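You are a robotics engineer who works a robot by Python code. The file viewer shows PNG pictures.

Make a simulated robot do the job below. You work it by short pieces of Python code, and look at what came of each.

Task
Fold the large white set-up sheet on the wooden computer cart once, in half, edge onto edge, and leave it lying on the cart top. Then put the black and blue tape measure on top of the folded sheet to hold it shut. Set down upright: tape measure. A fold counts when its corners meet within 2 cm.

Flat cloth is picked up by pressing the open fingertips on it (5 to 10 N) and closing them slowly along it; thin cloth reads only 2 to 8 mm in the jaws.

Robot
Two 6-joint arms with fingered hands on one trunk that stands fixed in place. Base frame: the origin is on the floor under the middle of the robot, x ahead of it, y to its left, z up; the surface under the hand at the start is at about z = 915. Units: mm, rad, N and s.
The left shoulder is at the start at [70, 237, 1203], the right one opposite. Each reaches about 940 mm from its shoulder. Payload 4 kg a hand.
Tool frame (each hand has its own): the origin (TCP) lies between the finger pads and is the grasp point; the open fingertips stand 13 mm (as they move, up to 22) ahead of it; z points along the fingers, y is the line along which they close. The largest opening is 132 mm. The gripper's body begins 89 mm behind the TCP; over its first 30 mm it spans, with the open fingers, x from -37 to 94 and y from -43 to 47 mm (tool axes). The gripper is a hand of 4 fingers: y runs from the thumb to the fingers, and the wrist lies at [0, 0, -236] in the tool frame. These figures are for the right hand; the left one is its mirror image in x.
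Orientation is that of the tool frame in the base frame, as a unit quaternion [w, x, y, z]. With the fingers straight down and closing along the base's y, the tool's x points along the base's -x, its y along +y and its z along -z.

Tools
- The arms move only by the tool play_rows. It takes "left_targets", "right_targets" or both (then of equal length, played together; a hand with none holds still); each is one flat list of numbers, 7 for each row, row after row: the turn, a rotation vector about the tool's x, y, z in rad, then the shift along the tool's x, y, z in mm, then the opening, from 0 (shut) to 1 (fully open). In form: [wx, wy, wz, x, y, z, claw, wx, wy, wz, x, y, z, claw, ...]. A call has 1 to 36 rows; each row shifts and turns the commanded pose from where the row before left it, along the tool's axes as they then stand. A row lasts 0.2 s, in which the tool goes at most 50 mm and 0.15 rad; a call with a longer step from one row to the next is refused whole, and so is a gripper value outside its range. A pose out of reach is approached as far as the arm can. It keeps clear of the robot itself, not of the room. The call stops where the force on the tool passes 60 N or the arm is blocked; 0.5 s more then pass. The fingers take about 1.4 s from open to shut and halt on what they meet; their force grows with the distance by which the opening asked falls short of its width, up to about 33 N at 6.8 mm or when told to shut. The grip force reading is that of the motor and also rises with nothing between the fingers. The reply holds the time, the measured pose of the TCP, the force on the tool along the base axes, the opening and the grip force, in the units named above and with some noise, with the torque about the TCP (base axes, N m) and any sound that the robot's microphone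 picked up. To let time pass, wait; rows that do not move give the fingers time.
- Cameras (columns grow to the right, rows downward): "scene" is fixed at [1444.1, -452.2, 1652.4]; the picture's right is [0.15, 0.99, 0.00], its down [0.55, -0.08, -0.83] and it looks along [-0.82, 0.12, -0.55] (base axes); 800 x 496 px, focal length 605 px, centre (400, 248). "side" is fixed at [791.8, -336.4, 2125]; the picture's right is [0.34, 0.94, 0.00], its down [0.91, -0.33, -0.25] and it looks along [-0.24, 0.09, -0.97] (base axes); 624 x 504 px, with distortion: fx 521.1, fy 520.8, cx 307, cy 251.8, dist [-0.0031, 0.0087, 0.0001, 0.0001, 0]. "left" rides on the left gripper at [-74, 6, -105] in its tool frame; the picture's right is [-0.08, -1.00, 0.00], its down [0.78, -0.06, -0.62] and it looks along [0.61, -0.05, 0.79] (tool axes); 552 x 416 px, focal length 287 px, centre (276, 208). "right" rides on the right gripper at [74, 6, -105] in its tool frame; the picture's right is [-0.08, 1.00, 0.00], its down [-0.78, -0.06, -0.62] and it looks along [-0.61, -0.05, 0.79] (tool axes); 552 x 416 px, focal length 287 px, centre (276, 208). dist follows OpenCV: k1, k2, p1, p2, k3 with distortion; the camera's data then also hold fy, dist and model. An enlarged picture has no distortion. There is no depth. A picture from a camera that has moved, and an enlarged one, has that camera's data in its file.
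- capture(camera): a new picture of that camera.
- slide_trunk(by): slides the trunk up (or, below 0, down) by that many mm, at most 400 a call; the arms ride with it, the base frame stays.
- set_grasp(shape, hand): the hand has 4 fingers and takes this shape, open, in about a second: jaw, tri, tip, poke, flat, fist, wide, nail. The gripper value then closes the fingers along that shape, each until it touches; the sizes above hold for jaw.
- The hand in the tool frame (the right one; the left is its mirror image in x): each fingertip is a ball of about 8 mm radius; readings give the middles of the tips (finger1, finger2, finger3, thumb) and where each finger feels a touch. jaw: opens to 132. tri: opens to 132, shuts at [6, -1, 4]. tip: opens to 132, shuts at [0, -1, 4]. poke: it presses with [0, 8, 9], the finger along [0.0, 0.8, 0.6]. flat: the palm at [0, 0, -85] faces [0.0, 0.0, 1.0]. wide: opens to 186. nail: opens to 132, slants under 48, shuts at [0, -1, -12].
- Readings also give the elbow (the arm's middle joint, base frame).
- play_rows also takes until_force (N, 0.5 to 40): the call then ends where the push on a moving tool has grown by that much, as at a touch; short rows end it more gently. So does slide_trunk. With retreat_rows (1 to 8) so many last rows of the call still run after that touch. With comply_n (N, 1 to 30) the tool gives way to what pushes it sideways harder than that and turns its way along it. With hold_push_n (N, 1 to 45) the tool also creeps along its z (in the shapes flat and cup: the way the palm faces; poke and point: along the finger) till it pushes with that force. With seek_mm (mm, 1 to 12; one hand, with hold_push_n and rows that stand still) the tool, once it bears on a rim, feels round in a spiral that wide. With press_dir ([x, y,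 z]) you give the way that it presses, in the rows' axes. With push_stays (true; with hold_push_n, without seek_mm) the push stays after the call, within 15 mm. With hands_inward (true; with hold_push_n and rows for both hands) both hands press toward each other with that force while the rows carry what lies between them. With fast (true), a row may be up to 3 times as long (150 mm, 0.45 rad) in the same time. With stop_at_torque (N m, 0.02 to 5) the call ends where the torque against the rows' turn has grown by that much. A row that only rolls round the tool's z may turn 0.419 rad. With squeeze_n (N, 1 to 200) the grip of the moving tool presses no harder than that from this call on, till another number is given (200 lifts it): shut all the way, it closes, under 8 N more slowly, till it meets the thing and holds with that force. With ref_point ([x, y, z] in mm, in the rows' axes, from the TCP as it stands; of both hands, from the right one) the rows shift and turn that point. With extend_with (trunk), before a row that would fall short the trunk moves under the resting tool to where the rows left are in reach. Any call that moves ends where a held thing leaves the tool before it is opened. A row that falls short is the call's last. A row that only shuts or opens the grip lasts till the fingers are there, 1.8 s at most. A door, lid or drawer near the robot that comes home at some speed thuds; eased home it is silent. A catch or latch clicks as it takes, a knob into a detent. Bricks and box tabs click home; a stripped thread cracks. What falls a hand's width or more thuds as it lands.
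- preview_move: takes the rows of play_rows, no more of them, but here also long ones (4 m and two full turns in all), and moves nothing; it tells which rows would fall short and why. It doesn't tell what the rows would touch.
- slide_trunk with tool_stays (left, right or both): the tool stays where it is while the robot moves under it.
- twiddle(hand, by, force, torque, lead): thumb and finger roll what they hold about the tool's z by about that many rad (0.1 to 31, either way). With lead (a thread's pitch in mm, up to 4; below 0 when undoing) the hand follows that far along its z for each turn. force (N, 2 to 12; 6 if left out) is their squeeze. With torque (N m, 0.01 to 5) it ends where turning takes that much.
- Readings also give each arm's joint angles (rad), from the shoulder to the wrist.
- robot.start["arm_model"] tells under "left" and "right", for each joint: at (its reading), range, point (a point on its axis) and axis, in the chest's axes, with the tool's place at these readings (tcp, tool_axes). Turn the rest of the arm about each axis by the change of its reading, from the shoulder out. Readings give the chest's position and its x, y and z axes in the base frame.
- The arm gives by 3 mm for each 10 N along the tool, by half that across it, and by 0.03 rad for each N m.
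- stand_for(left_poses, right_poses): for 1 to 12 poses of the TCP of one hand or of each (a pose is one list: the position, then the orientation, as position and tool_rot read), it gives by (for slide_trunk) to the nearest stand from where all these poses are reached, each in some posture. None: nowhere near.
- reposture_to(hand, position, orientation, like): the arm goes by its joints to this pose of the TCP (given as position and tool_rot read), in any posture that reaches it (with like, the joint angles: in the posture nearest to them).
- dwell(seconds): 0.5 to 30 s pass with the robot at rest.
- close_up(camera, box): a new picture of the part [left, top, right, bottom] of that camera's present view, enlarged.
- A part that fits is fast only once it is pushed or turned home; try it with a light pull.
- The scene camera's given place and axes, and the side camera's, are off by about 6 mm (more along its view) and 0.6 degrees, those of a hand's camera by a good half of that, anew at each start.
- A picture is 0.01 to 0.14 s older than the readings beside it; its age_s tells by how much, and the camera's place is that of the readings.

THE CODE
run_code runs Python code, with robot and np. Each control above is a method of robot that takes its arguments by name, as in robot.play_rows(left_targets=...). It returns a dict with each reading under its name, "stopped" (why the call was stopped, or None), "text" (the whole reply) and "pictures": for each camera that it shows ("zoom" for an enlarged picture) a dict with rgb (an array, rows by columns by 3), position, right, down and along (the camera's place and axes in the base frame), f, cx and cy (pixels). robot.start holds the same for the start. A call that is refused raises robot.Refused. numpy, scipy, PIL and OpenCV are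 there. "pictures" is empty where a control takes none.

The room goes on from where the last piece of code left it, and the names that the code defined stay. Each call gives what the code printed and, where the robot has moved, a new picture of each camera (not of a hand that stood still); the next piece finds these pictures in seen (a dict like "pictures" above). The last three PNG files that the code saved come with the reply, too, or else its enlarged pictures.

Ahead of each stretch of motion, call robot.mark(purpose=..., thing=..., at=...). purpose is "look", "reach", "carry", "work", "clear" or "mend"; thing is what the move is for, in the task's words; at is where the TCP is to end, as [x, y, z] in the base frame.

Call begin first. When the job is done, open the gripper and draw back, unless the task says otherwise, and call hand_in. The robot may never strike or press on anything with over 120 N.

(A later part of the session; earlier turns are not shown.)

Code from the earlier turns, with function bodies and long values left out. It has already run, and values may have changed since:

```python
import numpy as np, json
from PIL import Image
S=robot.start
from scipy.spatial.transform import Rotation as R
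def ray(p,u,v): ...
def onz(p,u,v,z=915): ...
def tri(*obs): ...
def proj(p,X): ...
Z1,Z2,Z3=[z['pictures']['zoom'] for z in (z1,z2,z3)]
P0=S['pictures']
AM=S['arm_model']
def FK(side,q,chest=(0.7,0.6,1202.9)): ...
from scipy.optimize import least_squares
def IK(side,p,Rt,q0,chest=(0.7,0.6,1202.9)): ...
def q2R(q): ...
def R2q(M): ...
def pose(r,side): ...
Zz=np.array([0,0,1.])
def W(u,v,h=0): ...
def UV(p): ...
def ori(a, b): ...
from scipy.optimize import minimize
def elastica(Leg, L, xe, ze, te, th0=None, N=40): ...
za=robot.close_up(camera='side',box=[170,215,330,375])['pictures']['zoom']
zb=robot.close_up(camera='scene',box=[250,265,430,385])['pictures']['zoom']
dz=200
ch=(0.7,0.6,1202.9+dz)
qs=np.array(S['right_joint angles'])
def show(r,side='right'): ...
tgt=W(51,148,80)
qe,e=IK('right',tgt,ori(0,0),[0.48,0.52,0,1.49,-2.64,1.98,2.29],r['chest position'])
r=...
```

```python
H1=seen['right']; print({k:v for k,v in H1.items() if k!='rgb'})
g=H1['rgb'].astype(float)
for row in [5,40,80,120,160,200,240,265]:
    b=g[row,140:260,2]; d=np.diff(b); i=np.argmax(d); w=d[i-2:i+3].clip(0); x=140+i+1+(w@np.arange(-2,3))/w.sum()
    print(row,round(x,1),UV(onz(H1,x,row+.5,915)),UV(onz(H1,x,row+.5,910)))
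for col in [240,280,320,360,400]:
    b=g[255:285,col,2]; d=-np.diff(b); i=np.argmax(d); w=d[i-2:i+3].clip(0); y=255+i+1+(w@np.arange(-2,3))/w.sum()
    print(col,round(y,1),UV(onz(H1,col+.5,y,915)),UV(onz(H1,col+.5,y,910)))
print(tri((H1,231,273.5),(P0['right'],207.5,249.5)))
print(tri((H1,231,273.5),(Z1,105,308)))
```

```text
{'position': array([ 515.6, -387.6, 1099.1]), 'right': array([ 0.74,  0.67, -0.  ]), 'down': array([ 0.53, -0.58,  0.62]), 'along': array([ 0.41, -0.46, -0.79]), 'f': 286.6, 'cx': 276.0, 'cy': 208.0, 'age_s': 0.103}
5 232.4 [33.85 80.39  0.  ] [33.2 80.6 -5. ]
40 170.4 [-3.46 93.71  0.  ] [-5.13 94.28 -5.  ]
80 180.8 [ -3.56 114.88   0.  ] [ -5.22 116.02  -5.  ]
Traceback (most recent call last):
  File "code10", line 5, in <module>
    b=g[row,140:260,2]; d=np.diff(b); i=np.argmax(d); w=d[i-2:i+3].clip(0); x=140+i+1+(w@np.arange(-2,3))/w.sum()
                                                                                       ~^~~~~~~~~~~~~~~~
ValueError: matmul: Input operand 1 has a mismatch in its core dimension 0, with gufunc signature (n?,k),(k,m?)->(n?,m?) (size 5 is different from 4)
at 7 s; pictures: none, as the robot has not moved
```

```python
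for row in [5,40,80,120,160,200,240,265]:
    x0=int(160+row*0.26)-12
    b=g[row,x0:x0+24,2]; d=np.diff(b); i=np.argmax(d[2:-2])+2; w=d[i-2:i+3].clip(0); x=x0+i+1+(w@np.arange(-2,3))/w.sum()
    print(row,round(x,1),UV(onz(H1,x,row+.5,915)),UV(onz(H1,x,row+.5,910)))
for col in [240,280,320,360,400]:
    b=g[258:285,col,2]; d=-np.diff(b); i=np.argmax(d[2:-2])+2; w=d[i-2:i+3].clip(0); y=258+i+1+(w@np.arange(-2,3))/w.sum()
    print(col,round(y,1),UV(onz(H1,col+.5,y,915)),UV(onz(H1,col+.5,y,910)))
print(tri((H1,231,273.5),(P0['right'],207.5,249.5)))
print(tri((H1,231,273.5),(Z1,105,308)))
```

```text
5 161.1 [-3.55 77.62  0.  ] [-5.22 77.75 -5.  ]
40 170.4 [-3.46 93.71  0.  ] [-5.13 94.28 -5.  ]
80 180.8 [ -3.56 114.88   0.  ] [ -5.22 116.02  -5.  ]
120 191.3 [ -3.58 139.8    0.  ] [ -5.25 141.62  -5.  ]
160 201.6 [ -3.72 169.55   0.  ] [ -5.39 172.17  -5.  ]
200 212.2 [ -3.68 205.7    0.  ] [ -5.35 209.31  -5.  ]
240 222.6 [ -3.81 250.54   0.  ] [ -5.49 255.37  -5.  ]
265 229.0 [ -4.03 284.48   0.  ] [ -5.71 290.23  -5.  ]
240 273.5 [  5.28 297.27   0.  ] [  3.85 303.36  -5.  ]
280 270.9 [ 45.28 296.09   0.  ] [ 44.94 302.15  -5.  ]
320 269.2 [ 84.59 296.35   0.  ] [ 85.32 302.42  -5.  ]
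360 267.2 [123.37 296.08   0.  ] [125.15 302.14  -5.  ]
400 264.8 [161.5  295.31   0.  ] [164.31 301.35  -5.  ]
(array([ 634.47, -586.92,  916.68]), array([1.32, 1.32]))
(array([ 634.7 , -582.6 ,  916.86]), array([2.97, 2.97]))
at 7 s; pictures: none, as the robot has not moved
```

```python
from scipy.spatial.transform import Slerp
def rows_from(p,Rm,wps):
    out=[]
    for (p1,R1,c) in wps:
        w=R.from_matrix(Rm.T@R1).as_rotvec(); d=Rm.T@(np.array(p1)-p)
        out+= [float(x) for x in (*w,*d,c)]; p,Rm=np.array(p1,float),R1
    return out
def line(p0,R0,c0,p1,R1,c1,n,ease=True):
    sl=Slerp([0,1],R.from_matrix([R0,R1])); o=[]
    for i in range(1,n+1):
        t=i/n; s=(.5*t+.5*(3*t*t-2*t**3)) if ease else t
        o.append((p0+(np.array(p1)-p0)*s,sl(min(s,1)).as_matrix(),c0+(c1-c0)*s))
    return o
p,Rm=pose(r,'right')
wps=line(p,Rm,1,W(49,148,30),ori(0,0),0.555,5)
r=robot.play_rows(right_targets=rows_from(p,Rm,wps)); show(r)
p,Rm=pose(r,'right'); print([UV(p+Rm@np.array(t)) for t in r['right_fingertips']])
```

```text
t 8.6 stopped None uvh [ 48.39 147.84  31.6 ] z [ 0.  0. -1.] F [0.1, -0.1, 0.5] T [0.02, -0.02, 0.02] gap 89.1 grip 1.1
  q [0.421, 0.482, 0.0, 1.384, -2.693, 1.824, 2.25] tips [[23.3, 49.8, 4.4], [0.0, 49.4, 5.3], [-22.5, 49.3, 4.5], [0.4, -52.8, 4.1]] chest [0.9, 0.1, 1402.9]
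[array([ 98.29, 124.76,  27.2 ]), array([ 97.79, 148.06,  26.3 ]), array([ 97.59, 170.56,  27.1 ]), array([ -4.41, 147.21,  27.5 ])]
at 9 s; pictures: scene, right, side
```

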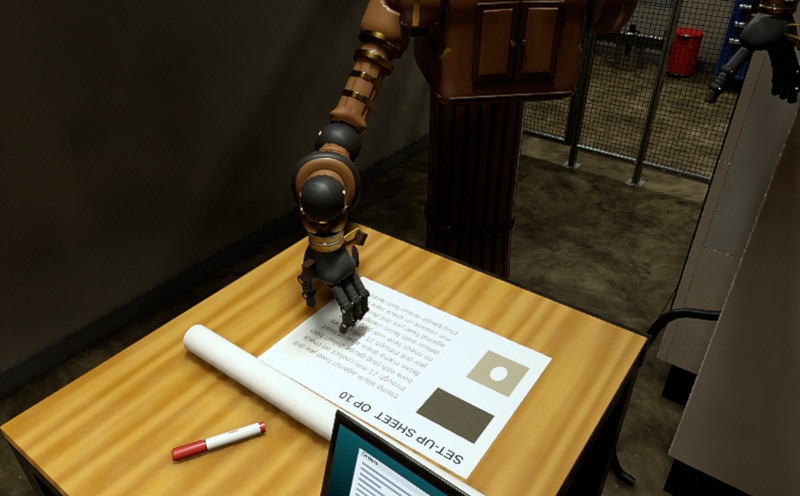

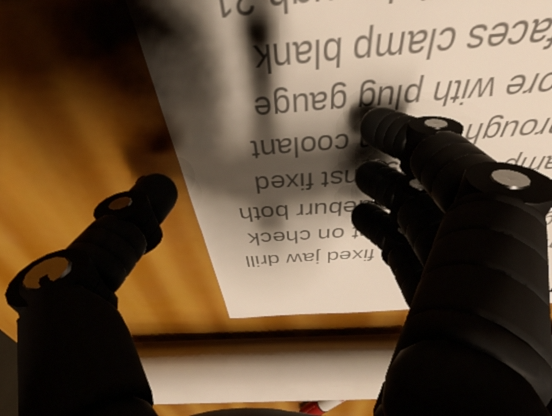

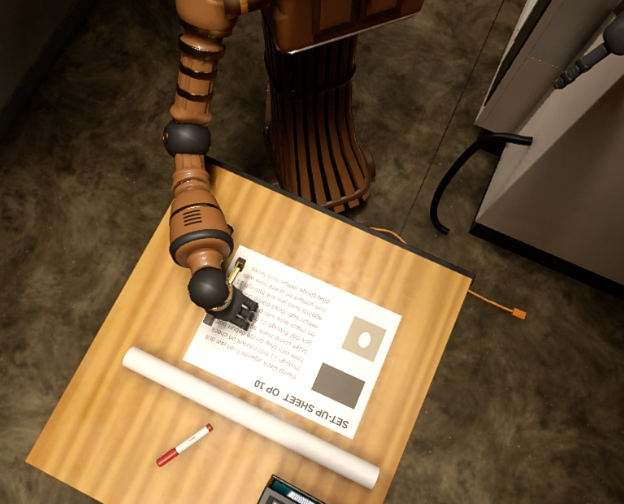

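```python
r=robot.capture(camera='right'); print(r['text'])
H2=r['pictures']['right']
print(tri((H1,231,273.5),(H2,229,318)))
print(UV(onz(H2,229,318)),UV(onz(H2,175,150)))
if 'right_position' in r:
    p,Rm=pose(r,'right'); print([UV(p+Rm@np.array(t)) for t in r['right_fingertips']]); print([proj(H2,p+Rm@np.array(t)) for t in r['right_fingertips']])
Image.fromarray(H2['rgb']).resize((1104,832)).save('h.png')
```

```text
taken
(array([ 637.6 , -593.27,  909.51]), array([0.11, 0.11]))
[ -3.84 294.15   0.  ] [ -2.9  136.31   0.  ]
at 9 s; pictures: h.png
```

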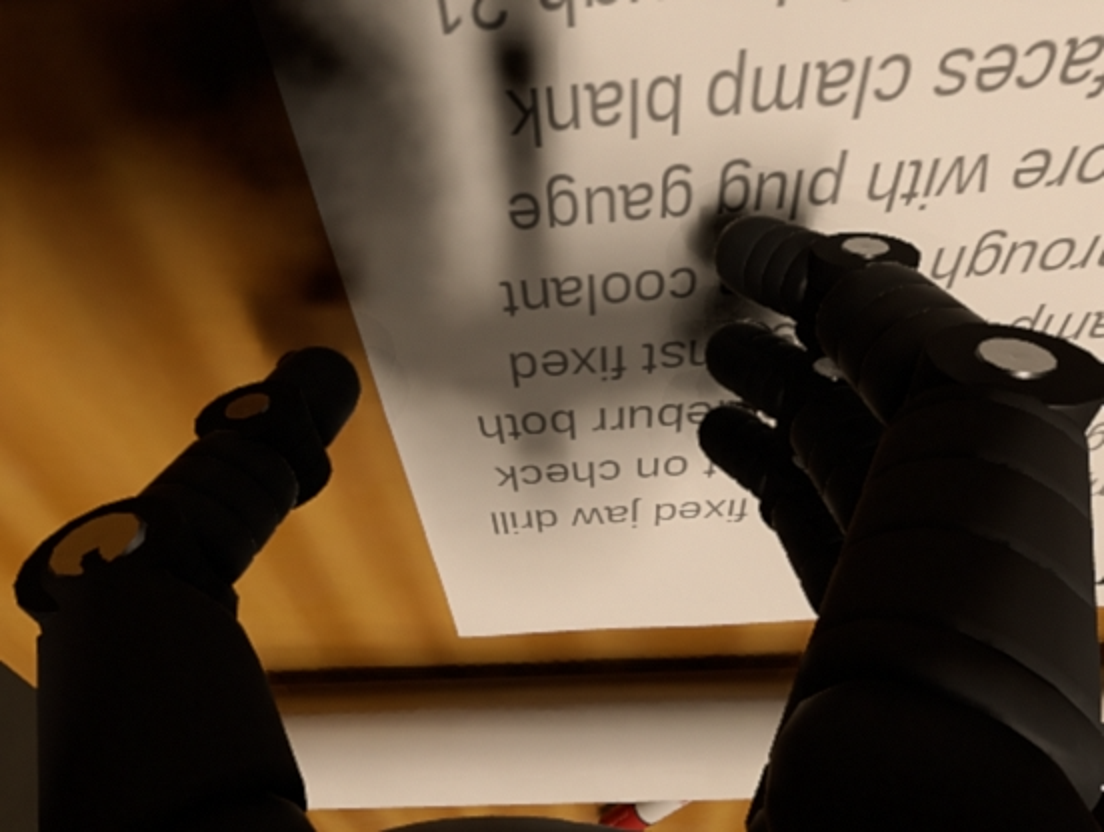

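```python
pc=np.array(H2['position']); p=W(48.39,147.84,31.6); Rm=ori(0,0)
for t in [(0,-52.8,4.1),(0,-46,4.1),(0,49.4,5.3),(0,44,5.3),(23,49.4,5),(23,44,5)]:
    print(t,proj(H2,p+Rm@np.array(t))*2)
print(robot.preview_move(right_targets=[0,0,0,0,0,10,0.555])['text'])
```

```text
(0, -52.8, 4.1) [325.27 399.78]
(0, -46, 4.1) [353.92 397.9 ]
(0, 49.4, 5.3) [770.81 367.47]
(0, 44, 5.3) [746.44 369.07]
(23, 49.4, 5) [788.96 271.96]
(23, 44, 5) [761.49 274.  ]
every row is in reach
right fingertips at the last pose, as now bent (base frame): [[578.0, -398.0, 932.0], [595.0, -414.0, 932.0], [611.0, -430.0, 932.0], [529.0, -483.0, 933.0]]
at 9 s; pictures: scene, side
```

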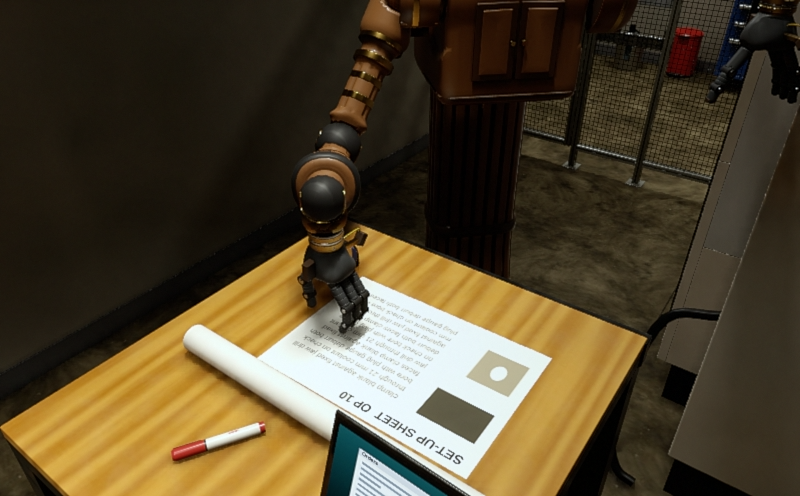

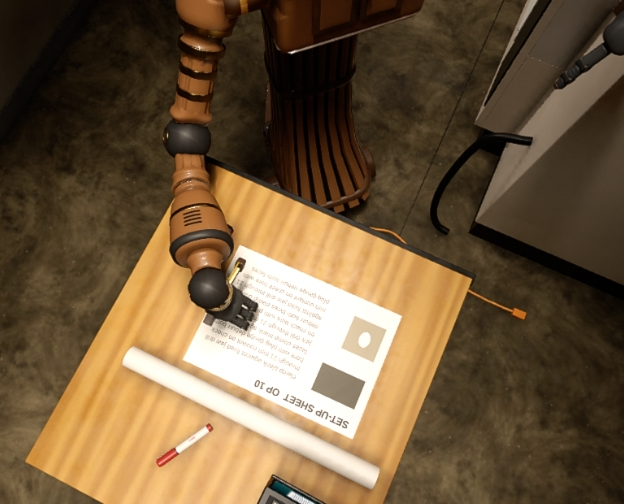

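```python
p=W(48.39,147.84,31.6); Rm=ori(0,0)
wps=[(W(51,148,25),Rm,.5),(W(52.5,148,20),Rm,.5)]+[(W(52.5,148,h),Rm,.5) for h in np.arange(18,3,-2)]
r=robot.play_rows(right_targets=rows_from(p,Rm,wps),until_force=4); show(r); print(r['text'])
p,Rm=pose(r,'right'); print([UV(p+Rm@np.array(t)) for t in r['right_fingertips']])
```

```text
t 11.0 stopped stopped in row 8 (right hand): the force on the tool changed by as much as was asked; the commanded pose now lies on the row's line, as far along as the tool got uvh [ 52.53 149.55  14.6 ] z [ 0. -0. -1.] F [-0.5, -0.3, 0.4] T [0.01, -0.06, -0.02] gap 65.3 grip 0.0
  q [0.421, 0.461, 0.0, 1.339, -2.712, 1.778, 2.234] tips [[22.6, 40.5, 5.3], [0.0, 41.0, 4.6], [-23.1, 41.0, 5.5], [0.0, -42.2, 4.5]] chest [0.6, 0.2, 1402.9]
t: 11.0
left_position: [436.2, 371.6, 1269.3]
left_tool_rot: [0.0, 0.001, 1.0, 0.0]
left_wrist_force: [0.0, 1.9, 0.5]
left_wrist_torque: [0.02, -0.02, -0.01]
left_finger_gap: 131.8
left_grip_force: 0.1
left_shape: jaw
left_fingertips: [[-22.0, 73.9, 5.4], [0.3, 74.0, 5.0], [23.0, 74.6, 4.4], [-0.7, -75.2, 3.2]]
left_joint angles: [-0.178, 2.463, 0.0, 2.103, -0.826, 1.0, -1.183]
left_elbow: [149.0, 461.4, 1671.5]
right_position: [567.3, -444.6, 929.6]
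right_tool_rot: [0.001, 0.375, 0.927, 0.0]
right_wrist_force: [-0.5, -0.3, 0.4]
right_wrist_torque: [0.01, -0.06, -0.02]
right_finger_gap: 65.3
right_grip_force: 0.0
right_shape: jaw
right_fingertips: [[22.6, 40.5, 5.3], [0.0, 41.0, 4.6], [-23.1, 41.0, 5.5], [0.0, -42.2, 4.5]]
right_joint angles: [0.421, 0.461, 0.0, 1.339, -2.712, 1.778, 2.234]
right_elbow: [228.9, -396.5, 1121.6]
right joints allow a turn about the tool's z of: [0.698, -5.236]
trunk travel left (down, up): [-885.0, 55.0]
chest position: [0.6, 0.2, 1402.9]
chest axes: [[1.0, -0.0001, -0.0001], [0.0001, 1.0, -0.0001], [0.0001, 0.0001, 1.0]]
stopped in row 8 (right hand): the force on the tool changed by as much as was asked; the commanded pose now lies on the row's line, as far along as the tool got
[array([ 93.13, 127.14,   9.29]), array([ 93.53, 149.74,  10.03]), array([ 93.43, 172.84,   9.17]), array([ 10.33, 149.38,  10.07])]
at 11 s; pictures: scene, right, side
```

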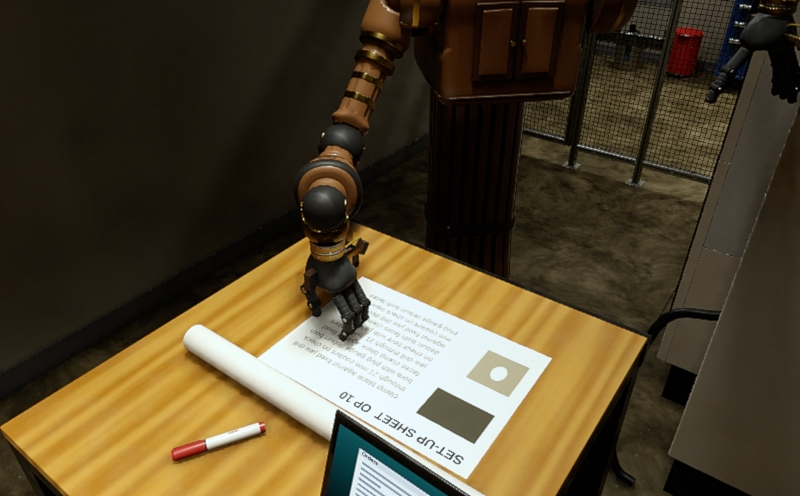

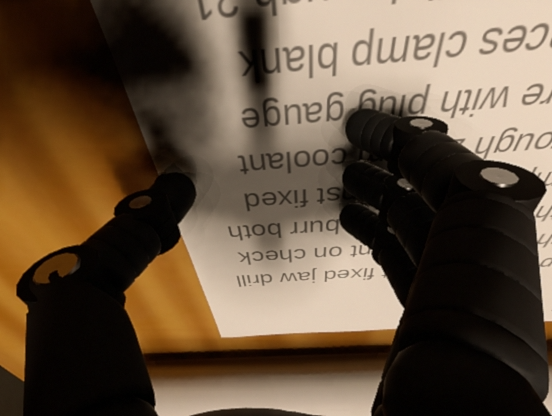

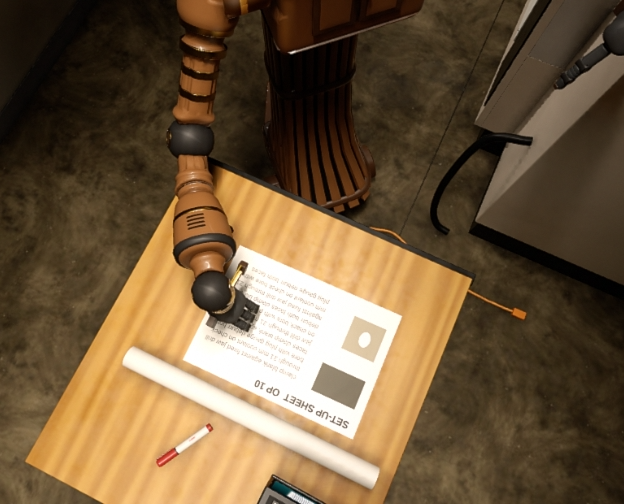

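```python
robot.mark(purpose='work',thing='set-up sheet',at=[float(x) for x in W(52.5,149,13)])
rows=[]
for c in [.5,.5,.5,.5,.46,.42,.38,.34,.30,.26]: rows+=[0,0,0,0,0,0,c]
r=robot.play_rows(right_targets=rows,hold_push_n=8); show(r); print(r['text'][-700:])
z=robot.close_up(camera='scene',box=[240,250,460,400])['pictures']['zoom']; Image.fromarray(z['rgb']).save('z0.png')
```

```text
t 15.7 stopped None uvh [ 52.53 149.7   14.3 ] z [ 0.  0. -1.] F [1.4, 1.4, 7.3] T [0.1, -0.09, 0.02] gap 36.9 grip 27.5
  q [0.424, 0.463, 0.0, 1.332, -2.709, 1.775, 2.231] tips [[23.3, 26.3, 5.1], [-0.3, 25.3, 5.4], [-23.5, 24.7, 5.4], [-0.1, -26.7, 3.3]] chest [-0.8, 1.6, 1401.8]
, 1671.5]
right_position: [567.4, -444.7, 929.3]
right_tool_rot: [0.001, 0.374, 0.927, 0.002]
right_wrist_force: [1.4, 1.4, 7.3]
right_mean force: [0.14, -0.2, 7.5]
right_wrist_torque: [0.1, -0.09, 0.02]
right_finger_gap: 36.9
right_grip_force: 27.5
right_shape: jaw
right_fingertips: [[23.3, 26.3, 5.1], [-0.3, 25.3, 5.4], [-23.5, 24.7, 5.4], [-0.1, -26.7, 3.3]]
right_joint angles: [0.424, 0.463, 0.0, 1.332, -2.709, 1.775, 2.231]
right_elbow: [233.2, -396.3, 1122.6]
right joints allow a turn about the tool's z of: [0.698, -5.236]
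trunk travel left (down, up): [-885.0, 55.0]
chest position: [-0.8, 1.6, 1401.8]
chest axes: [[1.0, -0.0001, 0.0006], [0.0001, 1.0, -0.0006], [-0.0006, 0.0006, 1.0]]
at 16 s; pictures: scene, right, side, z0.png
```

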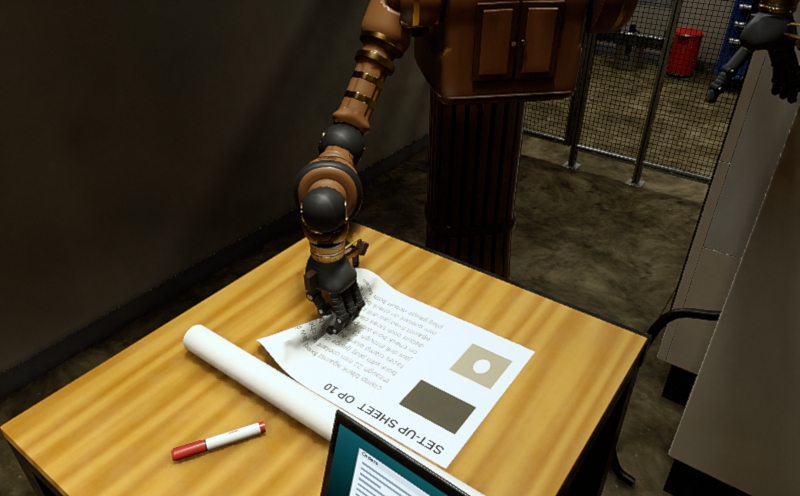

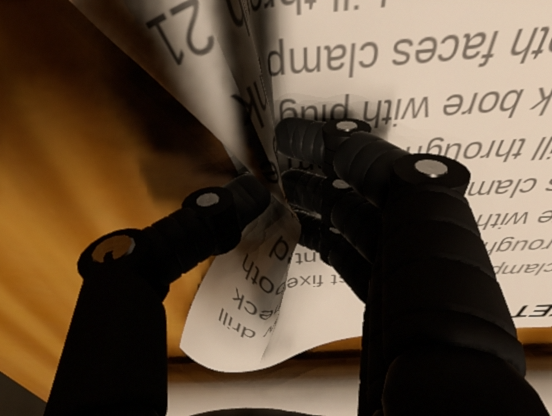

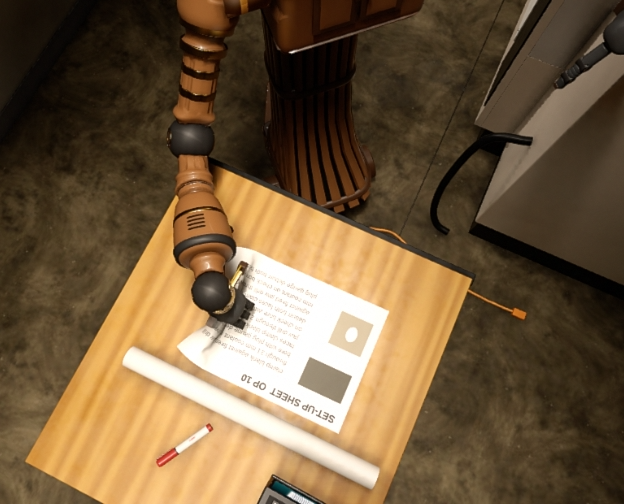

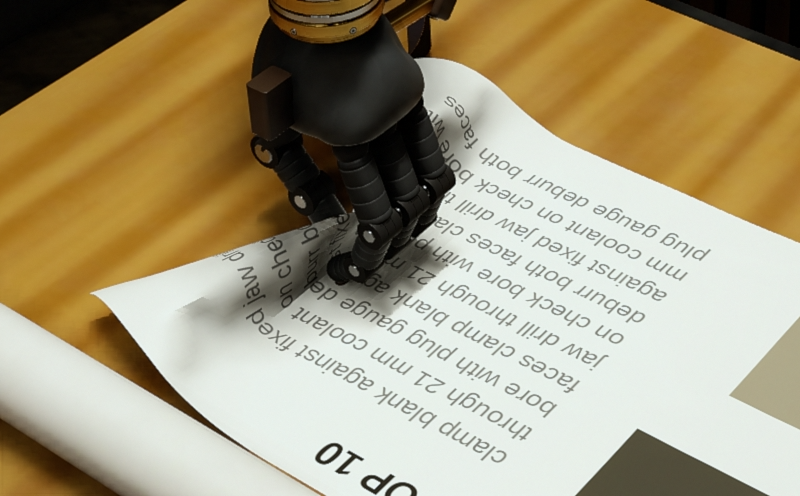

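```python
def tipsnow():
    t=robot.preview_move(right_targets=[0,0,0,0,0,-1,0.26])['text']; return t
print(tipsnow())
z=robot.close_up(camera='right',box=[160,80,400,300])['pictures']['zoom']; Image.fromarray(z['rgb']).save('z1.png')
z=robot.close_up(camera='side',box=[160,220,400,440])['pictures']['zoom']; Image.fromarray(z['rgb']).save('z2.png'); Zs=z
z=robot.close_up(camera='scene',box=[290,290,380,350])['pictures']['zoom']; Image.fromarray(z['rgb']).save('z0.png')
```

```text
every row is in reach
right fingertips at the last pose, as now bent (base frame): [[558.0, -421.0, 922.0], [576.0, -436.0, 922.0], [592.0, -452.0, 922.0], [558.0, -454.0, 924.0]]
at 17 s; pictures: scene, side, z1.png, z2.png, z0.png
```

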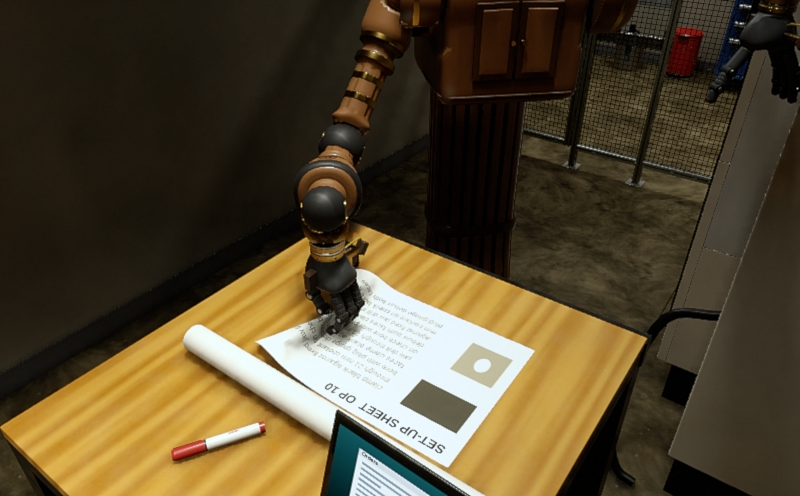

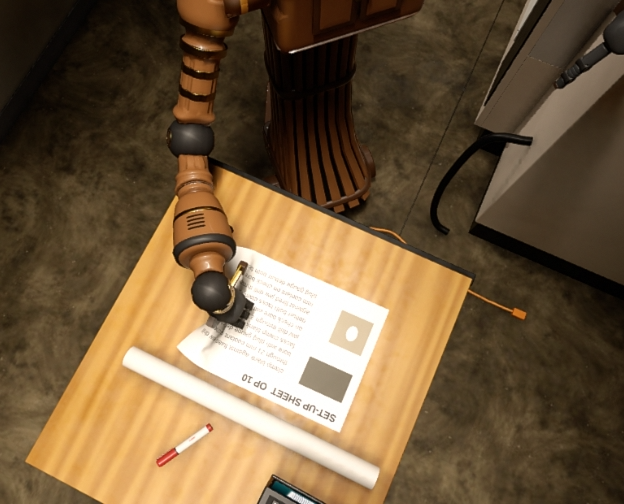

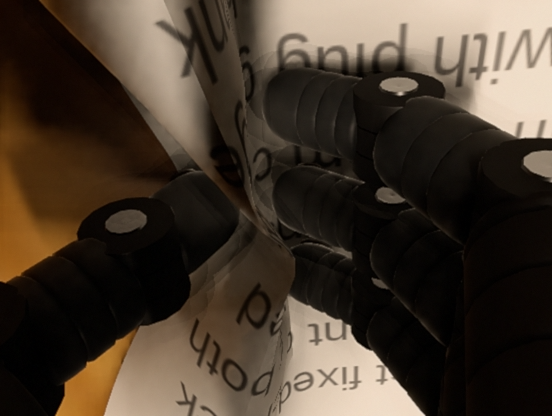

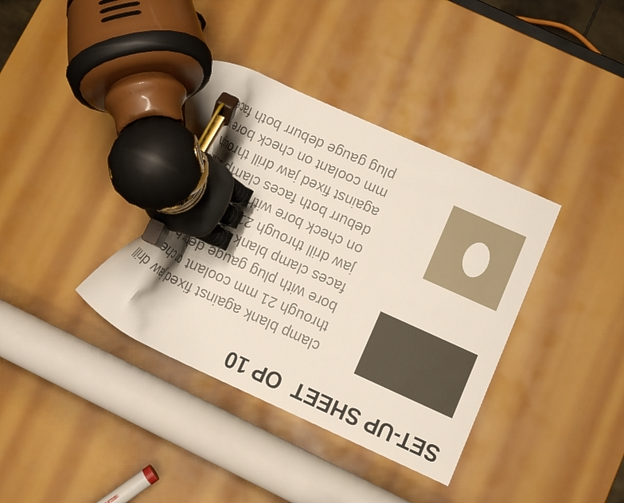

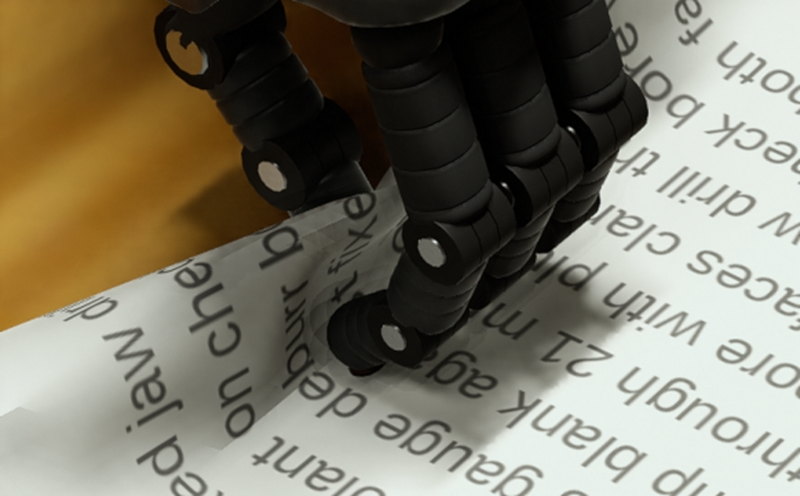

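```python
r=robot.play_rows(right_targets=[0,0,0,0,0,0,0.0]*2,hold_push_n=6); show(r)
p,Rm=pose(r,'right')
robot.mark(purpose='work',thing='set-up sheet',at=[float(x) for x in W(70,149,85)])
wps=line(p,Rm,0,W(54,149,30),ori(0,0),0,2,ease=False)+line(W(54,149,30),ori(0,0),0,W(70,149,85),ori(0,4),0,5,ease=False)
r=robot.play_rows(right_targets=rows_from(p,Rm,wps)); show(r)
z=robot.close_up(camera='side',box=[160,220,400,440])['pictures']['zoom']; Image.fromarray(z['rgb']).save('z2.png'); Zs=z
z=robot.close_up(camera='scene',box=[230,200,570,480])['pictures']['zoom']; Image.fromarray(z['rgb']).save('z0.png'); Zc=z
```

```text
t 17.8 stopped None uvh [ 52.3  150.19  13.3 ] z [ 0.  0. -1.] F [0.2, 0.5, 6.6] T [0.03, -0.01, -0.04] gap 7.9 grip 32.2
  q [0.422, 0.461, 0.0, 1.328, -2.71, 1.773, 2.229] tips [[23.1, 1.2, 0.7], [0.0, 10.9, 3.7], [-23.4, 0.0, -0.9], [-0.7, -4.5, -1.7]] chest [0.4, 1.2, 1402.9]
t 19.9 stopped None uvh [ 69.44 149.13  82.2 ] z [ 0.04  0.05 -1.  ] F [0.4, -0.5, 0.7] T [-0.02, -0.02, 0.01] gap 2.4 grip 32.6
  q [0.471, 0.499, 0.0, 1.452, -2.611, 1.897, 2.297] tips [[23.6, -4.1, -0.2], [-0.2, 13.0, 5.3], [-23.3, -5.4, -0.6], [0.1, -1.4, -1.0]] chest [-0.5, -0.2, 1402.4]
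at 20 s; pictures: scene, right, side, z2.png, z0.png
```

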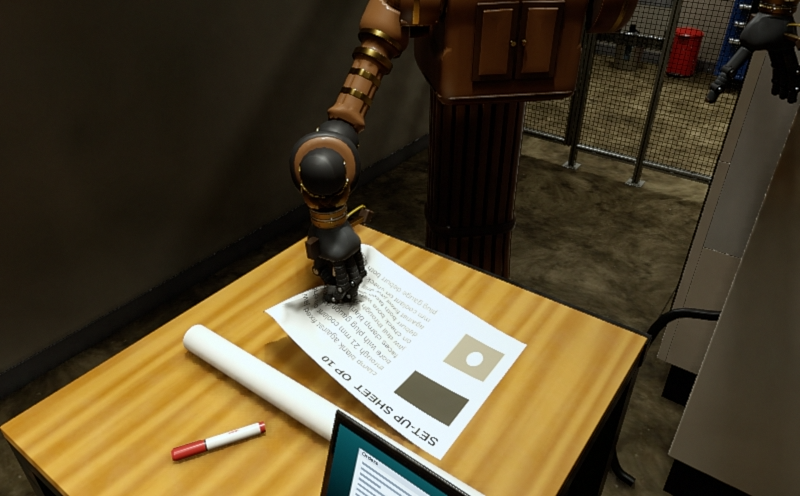

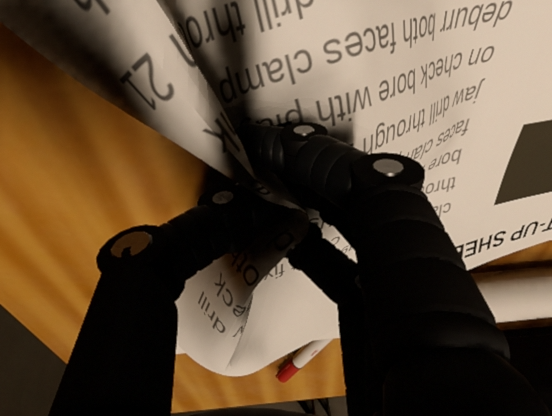

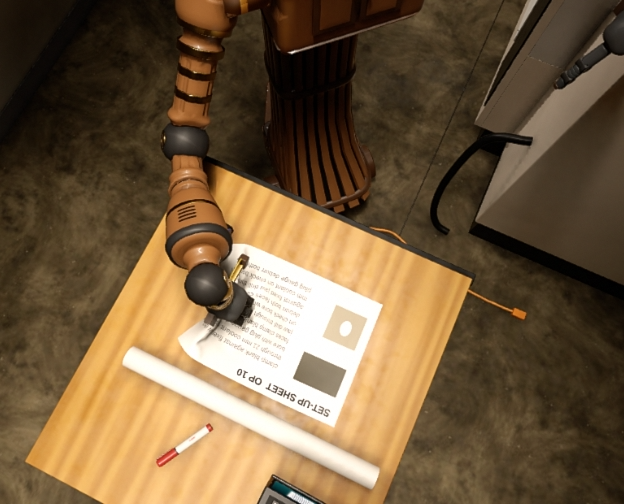

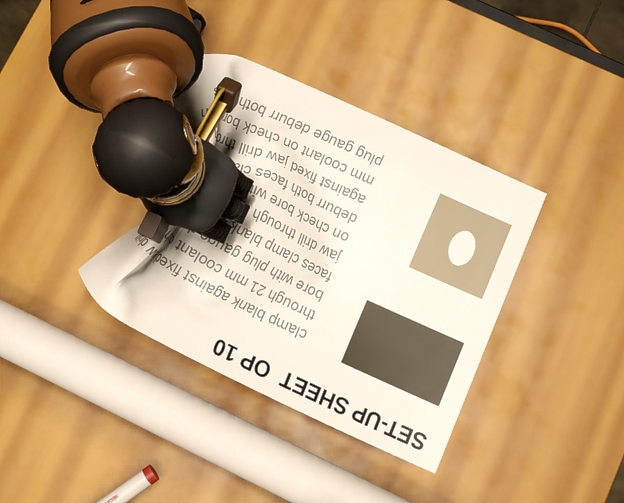

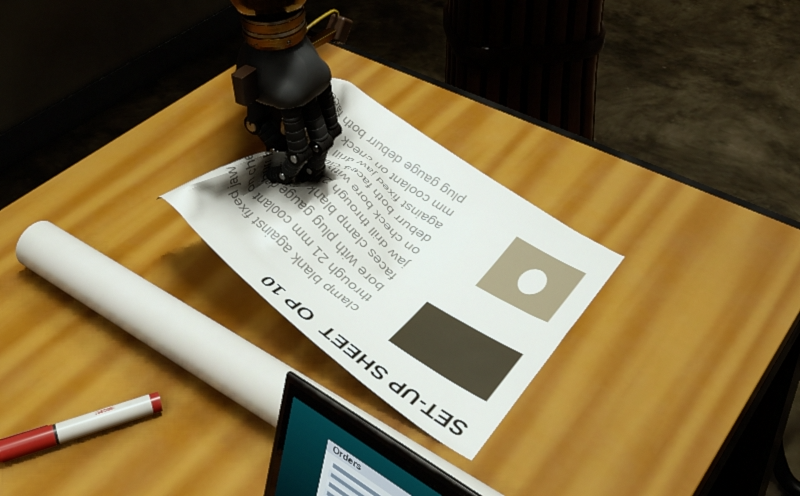

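```python
corn={'A':W(-1.5,0),'B':W(418.5,0),'C':W(418.5,297),'D':W(-1.5,297)}
def corr(p,x):
    Q=R.from_rotvec(x[3:]).as_matrix(); q=dict(p)
    q['position']=np.array(p['position'])+x[:3]
    for k in ('right','down','along'): q[k]=Q@np.array(p[k])
    return q
def calib(obs):
    def f(x): return np.r_[np.concatenate([(proj(corr(p,x),X)-np.array(uv))/.7 for p,uv,X in obs]),x[:3]/6,x[3:]/.01]
    s=least_squares(f,np.zeros(6),x_scale=[1,1,1,.001,.001,.001]); print(s.x[:3],np.degrees(s.x[3:]),s.fun[:-6]); return s.x
Xside=calib([(Z1,(215.5,87.5),corn['A']),(Z1,(528,225),corn['B']),(Z1,(433.5,461.5),corn['C']),(Z1,(105,308),corn['D']),(za,(279.5,95),corn['A']),(za,(101,454),corn['D'])])
Xscene=calib([(Z2,(313,104),corn['A']),(Z2,(661,254.5),corn['B']),(Z2,(504,476),corn['C']),(zb,(493,47),corn['A'])])
sd=lambda p:corr(p,Xside); sc=lambda p:corr(p,Xscene)
def T2(a,b,pa=None,pb=None):
    x,e=tri((sd(pa or Zs),*a),(sc(pb or Zc),*b)); return UV(x),e
for n,a,b in [('B',(546.5,194),(624,256.5)),('C',(436,472),(472,459)),('D',(78.5,272),(160,197)),('rect1',(367,300),(427,302)),('rect2',(342,362),(388,342)),('rect3',(441,405),(489,400)),('sq',(441,193),(516,236)),('10',(219,346),(269,280))]:
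    print(n,*T2(a,b))
for n,a,b in [('rect1',(376,314),(456,307)),('rect2',(352,366),(410,354)),('rect3',(438,404),(519,410)),('sq',(437,224),(545,238)),('10',(248,354),(277,321))]:
    print('flat',n,*T2(a,b,Z1,Z2))
```

```text
[ 1.08 -3.18  3.94] [-0.03  0.06 -0.04] [-0.71 -0.2   0.13 -1.18 -1.24  0.74 -0.05  0.78  0.81 -0.38  0.35  0.25]
[-3.26 -3.24  1.28] [0.13 0.22 0.  ] [-0.33 -0.52  0.16 -0.24 -0.25  0.01  0.19  0.33]
B [367.55  -5.37   1.  ] [0.48 0.48]
C [371.46 289.67   0.48] [0.39 0.39]
D [-12.86 258.04  73.81] [1.89 1.89]
rect1 [243.84 167.51   6.32] [0.06 0.06]
rect2 [245.71 232.74   9.93] [0.52 0.52]
rect3 [351.31 230.19   1.36] [0.21 0.21]
sq [268.06  39.58   9.87] [0.99 0.99]
10 [134.89 266.65  51.71] [0.54 0.54]
flat rect1 [294.8  171.35   0.86] [1.53 1.53]
flat rect2 [291.81 237.85  -1.18] [0.05 0.05]
flat rect3 [398.72 236.59   1.39] [0.9 0.9]
flat sq [318.19  44.68   0.87] [0.14 0.14]
flat 10 [175.16 275.17  -0.53] [0.1 0.1]
at 20 s; pictures: none, as the robot has not moved
```

```python
import matplotlib
matplotlib.use('Agg')
import matplotlib.pyplot as plt
```

```text
Traceback (most recent call last):
  File "code20", line 2, in <module>
    import matplotlib
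ModuleNotFoundError: No module named 'matplotlib'
at 20 s; pictures: none, as the robot has not moved
```

```python
def el2(Leg,L,h,t0,xe=None,th0=None,N=36,kc=1.0):
    # from pinch (0,h) leaving at angle t0 (rad, + up, x = bulge side); far edge x stuck at xe if given
    ds=L/N; B=Leg**3; kp=20.
    if th0 is None: th0=np.linspace(t0,-np.pi/2,N)
    wd=np.ones(N); wd[0]=2*kc
    def E(th):
        z=h+np.cumsum(np.sin(th))*ds; d=np.diff(np.r_[t0,th]); pen=np.minimum(z,0)
        e=.5*B/ds*np.sum(wd*d*d)+ds*np.sum(z)+.5*ds*kp*np.sum(pen**2)
        g=B/ds*wd*d; g[:-1]-=B/ds*(wd*d)[1:]
        g=g+np.cumsum((ds*(1+kp*pen))[::-1])[::-1]*np.cos(th)*ds
        return e/1e4,g/1e4
    cons=[] if xe is None else [{'type':'eq','fun':lambda th:np.array([np.sum(np.cos(th))*ds-xe])/100,'jac':lambda th:np.array([-np.sin(th)])*ds/100}]
    s=minimize(E,th0,jac=True,constraints=cons,method='SLSQP',options={'maxiter':800,'ftol':1e-10})
    th=s.x; x=np.r_[0,np.cumsum(np.cos(th))*ds]; z=h+np.r_[0,np.cumsum(np.sin(th))*ds]
    Nn=-np.sum(ds*kp*np.minimum(z[1:],0)); Fh=0
    if xe is not None:
        J=-np.sin(th)*ds; Fh=(J@(E(th)[1]*1e4))/(J@J)
    return th,x,z,Fh,Nn
for Leg in [80,120]:
  for kc in [1,.1]:
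    print('Leg',Leg,'kc',kc)
    for t in [0,-30,-60]:
        th,x,z,_,_=el2(Leg,330,500,np.radians(t),kc=kc); print('  hang',t,'tip',round(x[-1]),round(z[-1]-500),round(np.degrees(th[-1])))
    th=np.linspace(-1.2,-2.4,36)
    o=[]
    for h,t in [(280,-70),(250,-60),(200,-45),(150,-35),(100,-25),(60,-20),(30,-15),(10,-15)]:
        th,x,z,_,Nn=el2(Leg,330,h,np.radians(t),th0=th,kc=kc)
        row=[]
        for xe in [-40,-70,-95,-120]:
            _,x2,z2,Fh,N2=el2(Leg,330,h,np.radians(t),xe=xe,th0=th,kc=kc); row.append('%5.2f'%(Fh/max(N2,1)))
        print('   h',h,'t',t,'free edge x',round(x[-1]),'apex',round(x.max()),'top',round(z.max()),'| mu for -40,-70,-95,-120:',*row)
```

```text
Leg 80 kc 1
  hang 0 tip 64 -306 -89
  hang -30 tip 45 -319 -89
  hang -60 tip 23 -327 -90
   h 280 t -70 free edge x -104 apex 12 top 280 | mu for -40,-70,-95,-120:  0.30  0.24  0.10 -0.35
   h 250 t -60 free edge x -121 apex 18 top 250 | mu for -40,-70,-95,-120:  0.37  0.32  0.22  0.01
   h 200 t -45 free edge x -146 apex 27 top 200 | mu for -40,-70,-95,-120:  0.32  0.30  0.27  0.19
   h 150 t -35 free edge x -180 apex 30 top 150 | mu for -40,-70,-95,-120:  0.24  0.24  0.24  0.23
   h 100 t -25 free edge x -215 apex 29 top 100 | mu for -40,-70,-95,-120:  0.13  0.14  0.15  0.16
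   h 60 t -20 free edge x -253 apex 22 top 60 | mu for -40,-70,-95,-120:  0.02  0.02  0.02  0.03
   h 30 t -15 free edge x -284 apex 14 top 30 | mu for -40,-70,-95,-120: -0.07 -0.08 -0.10 -0.10
   h 10 t -15 free edge x -303 apex 8 top 10 | mu for -40,-70,-95,-120:  0.01  0.02 -0.19 -0.21
Leg 80 kc 0.1
  hang 0 tip 34 -324 -90
  hang -30 tip 23 -327 -90
  hang -60 tip 12 -329 -90
   h 280 t -70 free edge x -114 apex 5 top 280 | mu for -40,-70,-95,-120:  0.30  0.26  0.16 -0.08
   h 250 t -60 free edge x -136 apex 8 top 250 | mu for -40,-70,-95,-120:  0.38  0.35  0.28  0.14
   h 200 t -45 free edge x -170 apex 12 top 200 | mu for -40,-70,-95,-120:  0.32  0.31  0.29  0.25
   h 150 t -35 free edge x -211 apex 11 top 150 | mu for -40,-70,-95,-120:  0.24  0.24  0.24  0.24
   h 100 t -25 free edge x -254 apex 7 top 100 | mu for -40,-70,-95,-120:  0.14  0.14  0.14  0.15
   h 60 t -20 free edge x -291 apex 1 top 60 | mu for -40,-70,-95,-120:  0.04  0.03  0.03  0.03
   h 30 t -15 free edge x -316 apex 0 top 30 | mu for -40,-70,-95,-120: -0.04 -0.05 -0.07 -0.09
   h 10 t -15 free edge x -327 apex 0 top 10 | mu for -40,-70,-95,-120: -0.10 -0.12  0.04 -0.18
Leg 120 kc 1
  hang 0 tip 141 -277 -78
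  hang -30 tip 98 -306 -82
  hang -60 tip 50 -324 -86
   h 280 t -70 free edge x -115 apex 13 top 280 | mu for -40,-70,-95,-120:  0.28  0.28  0.21 -0.14
   h 250 t -60 free edge x -132 apex 20 top 250 | mu for -40,-70,-95,-120:  0.35  0.35  0.30  0.15
   h 200 t -45 free edge x -146 apex 31 top 200 | mu for -40,-70,-95,-120:  0.35  0.35  0.34  0.26
   h 150 t -35 free edge x -176 apex 33 top 150 | mu for -40,-70,-95,-120:  0.23  0.25  0.27  0.27
   h 100 t -25 free edge x -212 apex 31 top 100 | mu for -40,-70,-95,-120:  0.08  0.10  0.13  0.15
   h 60 t -20 free edge x -251 apex 23 top 60 | mu for -40,-70,-95,-120: -0.06 -0.05 -0.03 -0.01
   h 30 t -15 free edge x -280 apex 15 top 30 | mu for -40,-70,-95,-120: -0.18 -0.18 -0.18 -0.16
   h 10 t -15 free edge x -296 apex 10 top 10 | mu for -40,-70,-95,-120: -0.28 -0.28 -0.29 -0.29
Leg 120 kc 0.1
  hang 0 tip 97 -306 -82
  hang -30 tip 65 -320 -85
  hang -60 tip 33 -327 -88
   h 280 t -70 free edge x -129 apex 5 top 280 | mu for -40,-70,-95,-120:  0.26  0.28  0.25  0.12
   h 250 t -60 free edge x -153 apex 8 top 250 | mu for -40,-70,-95,-120:  0.33  0.35  0.34  0.27
   h 200 t -45 free edge x 246 apex 246 top 200 | mu for -40,-70,-95,-120: -0.24 -0.15 -0.03  0.12
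   h 150 t -35 free edge x 277 apex 277 top 150 | mu for -40,-70,-95,-120: -0.11 -0.09 -0.04  0.10
   h 100 t -25 free edge x 304 apex 304 top 100 | mu for -40,-70,-95,-120:  0.04  0.06  0.08  0.16
   h 60 t -20 free edge x 319 apex 319 top 60 | mu for -40,-70,-95,-120:  0.17  0.19 -114.62  0.30
   h 30 t -15 free edge x 327 apex 327 top 30 | mu for -40,-70,-95,-120: -121.68 -111.46 -104.03  0.27
   h 10 t -15 free edge x 329 apex 329 top 10 | mu for -40,-70,-95,-120:  0.17  0.13  0.11  0.11
at 20 s; pictures: none, as the robot has not moved
```

```python
from scipy.interpolate import PchipInterpolator
def ori2(psi,b,a=0):
    Rz=R.from_rotvec(Zz*np.radians(psi)).as_matrix()
    return ori(a,b)@ori(0,0).T@Rz@ori(0,0)
def spline(keys,step=32,rot=0.135):
    K=np.array(keys,float); d=np.diff(K,axis=0)
    seg=np.maximum(np.linalg.norm(d[:,:3],axis=1)/step,np.radians(np.linalg.norm(d[:,3:6],axis=1))/rot)
    s=np.r_[0,np.cumsum(seg)]; f=PchipInterpolator(s,K); n=int(np.ceil(s[-1]*1.08))+1
    t=np.arange(1,n+1)/n; e=1.5/n
    # trapezoid speed
    v=np.minimum(1,np.minimum((np.arange(n)+.7)/1.7,(n-np.arange(n)-.3)/1.7)); t=np.cumsum(v)/v.sum()
    return f(t*s[-1])
def mk(K): return [(W(*k[:3]),ori2(k[3],k[4],k[5]),float(np.clip(k[6],0,1))) for k in K]
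def check(K,q,ch,side='right',every=2):
    for i,(k,(p,Rm,c)) in enumerate(zip(K,mk(K))):
        q,e=IK(side,p,Rm,q,ch)
        if i%every==0 or e>.5 or i==len(K)-1: print(i,k.round(),q,round(e,1),UV(FK(side,q,ch)[2][3]).round())
    return q
keys=[(69.4,149,82,0,4,0,0),(120,145,180,3,15,0,0),(180,135,270,25,27,0,0),(240,120,335,75,35,0,0),(290,105,365,130,42,0,0),(330,100,370,180,50,0,0)]
K=spline(keys); print(len(K))
q=check(K,r['right_joint angles'],r['chest position'])
K2=spline([(330,100,370,180,50,0,0),(370,100,320,180,55,0,0),(330,100,280,180,50,0,0),(290,100,220,180,40,0,0),(285,100,140,180,28,0,0),(300,100,70,180,20,0,0),(326,100,25,180,19,0,0)])
check(K2,q,r['chest position'],every=1)
p,Rm=pose(r,'right'); print(robot.preview_move(right_targets=rows_from(p,Rm,mk(K)))['text'])
```

```text
31
0 [ 74. 149.  93.   0.   5.   0.   0.] [ 0.48  0.51  0.    1.47 -2.59  1.9   2.3 ] 0.0 [-148. -108.  225.]
2 [100. 147. 145.   1.  11.   0.   0.] [ 0.54  0.53  0.    1.52 -2.48  1.94  2.35] 0.0 [-143.  -95.  238.]
4 [130. 144. 196.   5.  17.   0.   0.] [ 0.61  0.53  0.    1.56 -2.38  1.95  2.36] 0.0 [-133.  -83.  251.]
6 [164. 138. 249.  17.  24.   0.   0.] [ 0.68  0.52  0.    1.59 -2.3   1.95  2.21] 0.0 [-117.  -72.  266.]
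8 [190. 133. 282.  31.  28.   0.   0.] [ 0.74  0.49  0.    1.59 -2.27  1.94  2.02] 0.0 [-100.  -67.  274.]
10 [208. 129. 303.  44.  31.   0.   0.] [ 0.78  0.46  0.    1.59 -2.27  1.94  1.81] 0.0 [-85. -65. 281.]
12 [223. 125. 320.  59.  33.   0.   0.] [ 0.81  0.43  0.    1.59 -2.27  1.94  1.58] 0.0 [-72. -64. 286.]
14 [238. 121. 333.  73.  35.   0.   0.] [ 0.83  0.4   0.    1.59 -2.28  1.93  1.34] 0.0 [-61. -65. 290.]
16 [252. 116. 344.  87.  37.   0.   0.] [ 0.85  0.38  0.    1.59 -2.28  1.92  1.11] 0.0 [-51. -66. 292.]
18 [265. 112. 353. 101.  38.   0.   0.] [ 0.87  0.36  0.    1.58 -2.29  1.91  0.88] 0.0 [-41. -68. 294.]
20 [277. 108. 360. 115.  40.   0.   0.] [ 0.88  0.34  0.    1.58 -2.3   1.89  0.65] 0.0 [-34. -70. 295.]
22 [289. 105. 365. 129.  42.   0.   0.] [ 0.88  0.32  0.    1.58 -2.3   1.86  0.41] 0.0 [-28. -73. 295.]
24 [300. 103. 367. 142.  44.   0.   0.] [ 0.88  0.3   0.    1.58 -2.3   1.83  0.16] 0.0 [-23. -76. 293.]
26 [312. 102. 369. 156.  46.   0.   0.] [ 0.87  0.29  0.    1.57 -2.29  1.79 -0.08] 0.0 [-20. -79. 290.]
28 [323. 100. 370. 170.  48.   0.   0.] [ 0.86  0.28  0.    1.57 -2.29  1.74 -0.33] 0.0 [-17. -82. 287.]
30 [330. 100. 370. 180.  50.   0.   0.] [ 0.86  0.27  0.    1.57 -2.28  1.71 -0.5 ] 0.0 [-16. -85. 285.]
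0 [344. 100. 360. 180.  52.   0.   0.] [ 0.84  0.25  0.    1.55 -2.29  1.65 -0.52] 0.0 [-12. -92. 279.]
1 [365. 100. 338. 180.  54.   0.   0.] [ 0.8   0.21  0.    1.51 -2.3   1.56 -0.57] 0.0 [  -7. -104.  267.]
2 [369. 100. 316. 180.  55.   0.   0.] [ 0.77  0.2   0.    1.5  -2.3   1.51 -0.6 ] 0.0 [ -11. -111.  257.]
3 [349. 100. 296. 180.  53.   0.   0.] [ 0.72  0.24  0.    1.53 -2.29  1.53 -0.6 ] 0.0 [ -27. -112.  247.]
4 [326. 100. 275. 180.  49.   0.   0.] [ 0.68  0.27  0.    1.56 -2.29  1.57 -0.6 ] 0.0 [ -44. -112.  240.]
5 [306. 100. 253. 180.  46.   0.   0.] [ 0.65  0.29  0.    1.58 -2.31  1.61 -0.61] 0.0 [ -56. -114.  233.]
6 [292. 100. 228. 180.  41.   0.   0.] [ 0.63  0.3   0.    1.57 -2.35  1.64 -0.62] 0.0 [ -61. -118.  228.]
7 [288. 100. 201. 180.  37.   0.   0.] [ 0.62  0.27  0.    1.54 -2.42  1.67 -0.65] 0.0 [ -54. -125.  225.]
8 [286. 100. 172. 180.  33.   0.   0.] [ 0.62  0.23  0.    1.49 -2.51  1.69 -0.69] 0.0 [ -45. -132.  222.]
9 [285. 100. 143. 180.  28.   0.   0.] [ 0.62  0.2   0.    1.43 -2.59  1.7  -0.72] 0.0 [ -35. -139.  220.]
10 [288. 100. 114. 180.  24.   0.   0.] [ 0.63  0.16  0.    1.36 -2.68  1.69 -0.76] 0.0 [ -23. -146.  220.]
11 [295. 100.  86. 180.  21.   0.   0.] [ 0.65  0.12  0.    1.26 -2.76  1.66 -0.79] 0.0 [  -8. -151.  223.]
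12 [304. 100.  60. 180.  20.   0.   0.] [ 0.66  0.09  0.    1.17 -2.81  1.6  -0.81] 0.0 [   2. -154.  225.]
13 [319. 100.  35. 180.  19.   0.   0.] [ 0.69  0.07  0.    1.05 -2.84  1.51 -0.83] 0.0 [  15. -156.  232.]
14 [326. 100.  25. 180.  19.   0.   0.] [ 0.71  0.06  0.    0.99 -2.85  1.48 -0.83] 0.0 [  20. -155.  236.]
every row is in reach
right fingertips at the last pose, as now bent (base frame): [[740.0, -223.0, 1288.0], [719.0, -212.0, 1271.0], [707.0, -191.0, 1289.0], [723.0, -208.0, 1287.0]]
at 20 s; pictures: scene, side
```

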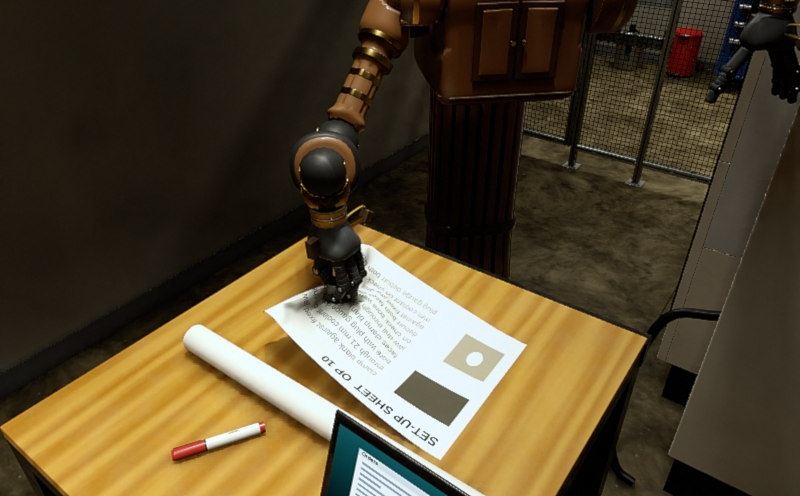

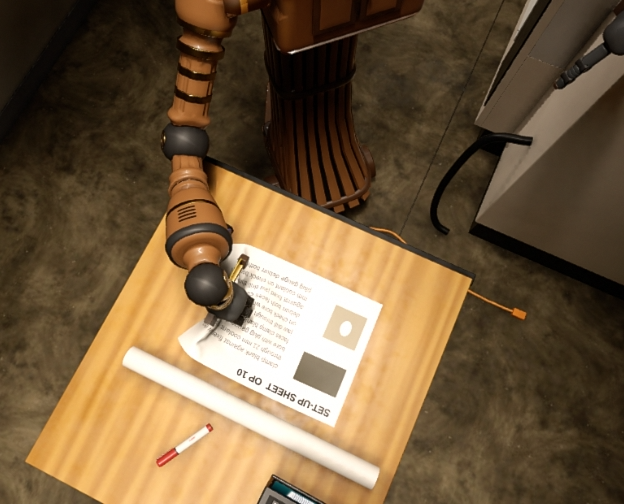

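```python
robot.mark(purpose='work',thing='set-up sheet',at=[float(x) for x in W(330,100,370)])
p,Rm=pose(r,'right')
r=robot.play_rows(right_targets=rows_from(p,Rm,mk(K[:10]))); show(r)
```

```text
t 22.5 stopped None uvh [198.88 128.5  290.9 ] z [ 0.35  0.36 -0.87] F [0.1, 0.3, -0.8] T [0.0, -0.02, 0.03] gap 0.0 grip 32.9
  q [0.749, 0.476, 0.0, 1.611, -2.264, 1.937, 1.92] tips [[23.2, -5.7, -0.8], [0.1, 14.0, 6.3], [-23.2, -7.6, -2.5], [0.3, -0.2, -0.4]] chest [-0.5, -0.2, 1402.4]
at 23 s; pictures: scene, right, side
```

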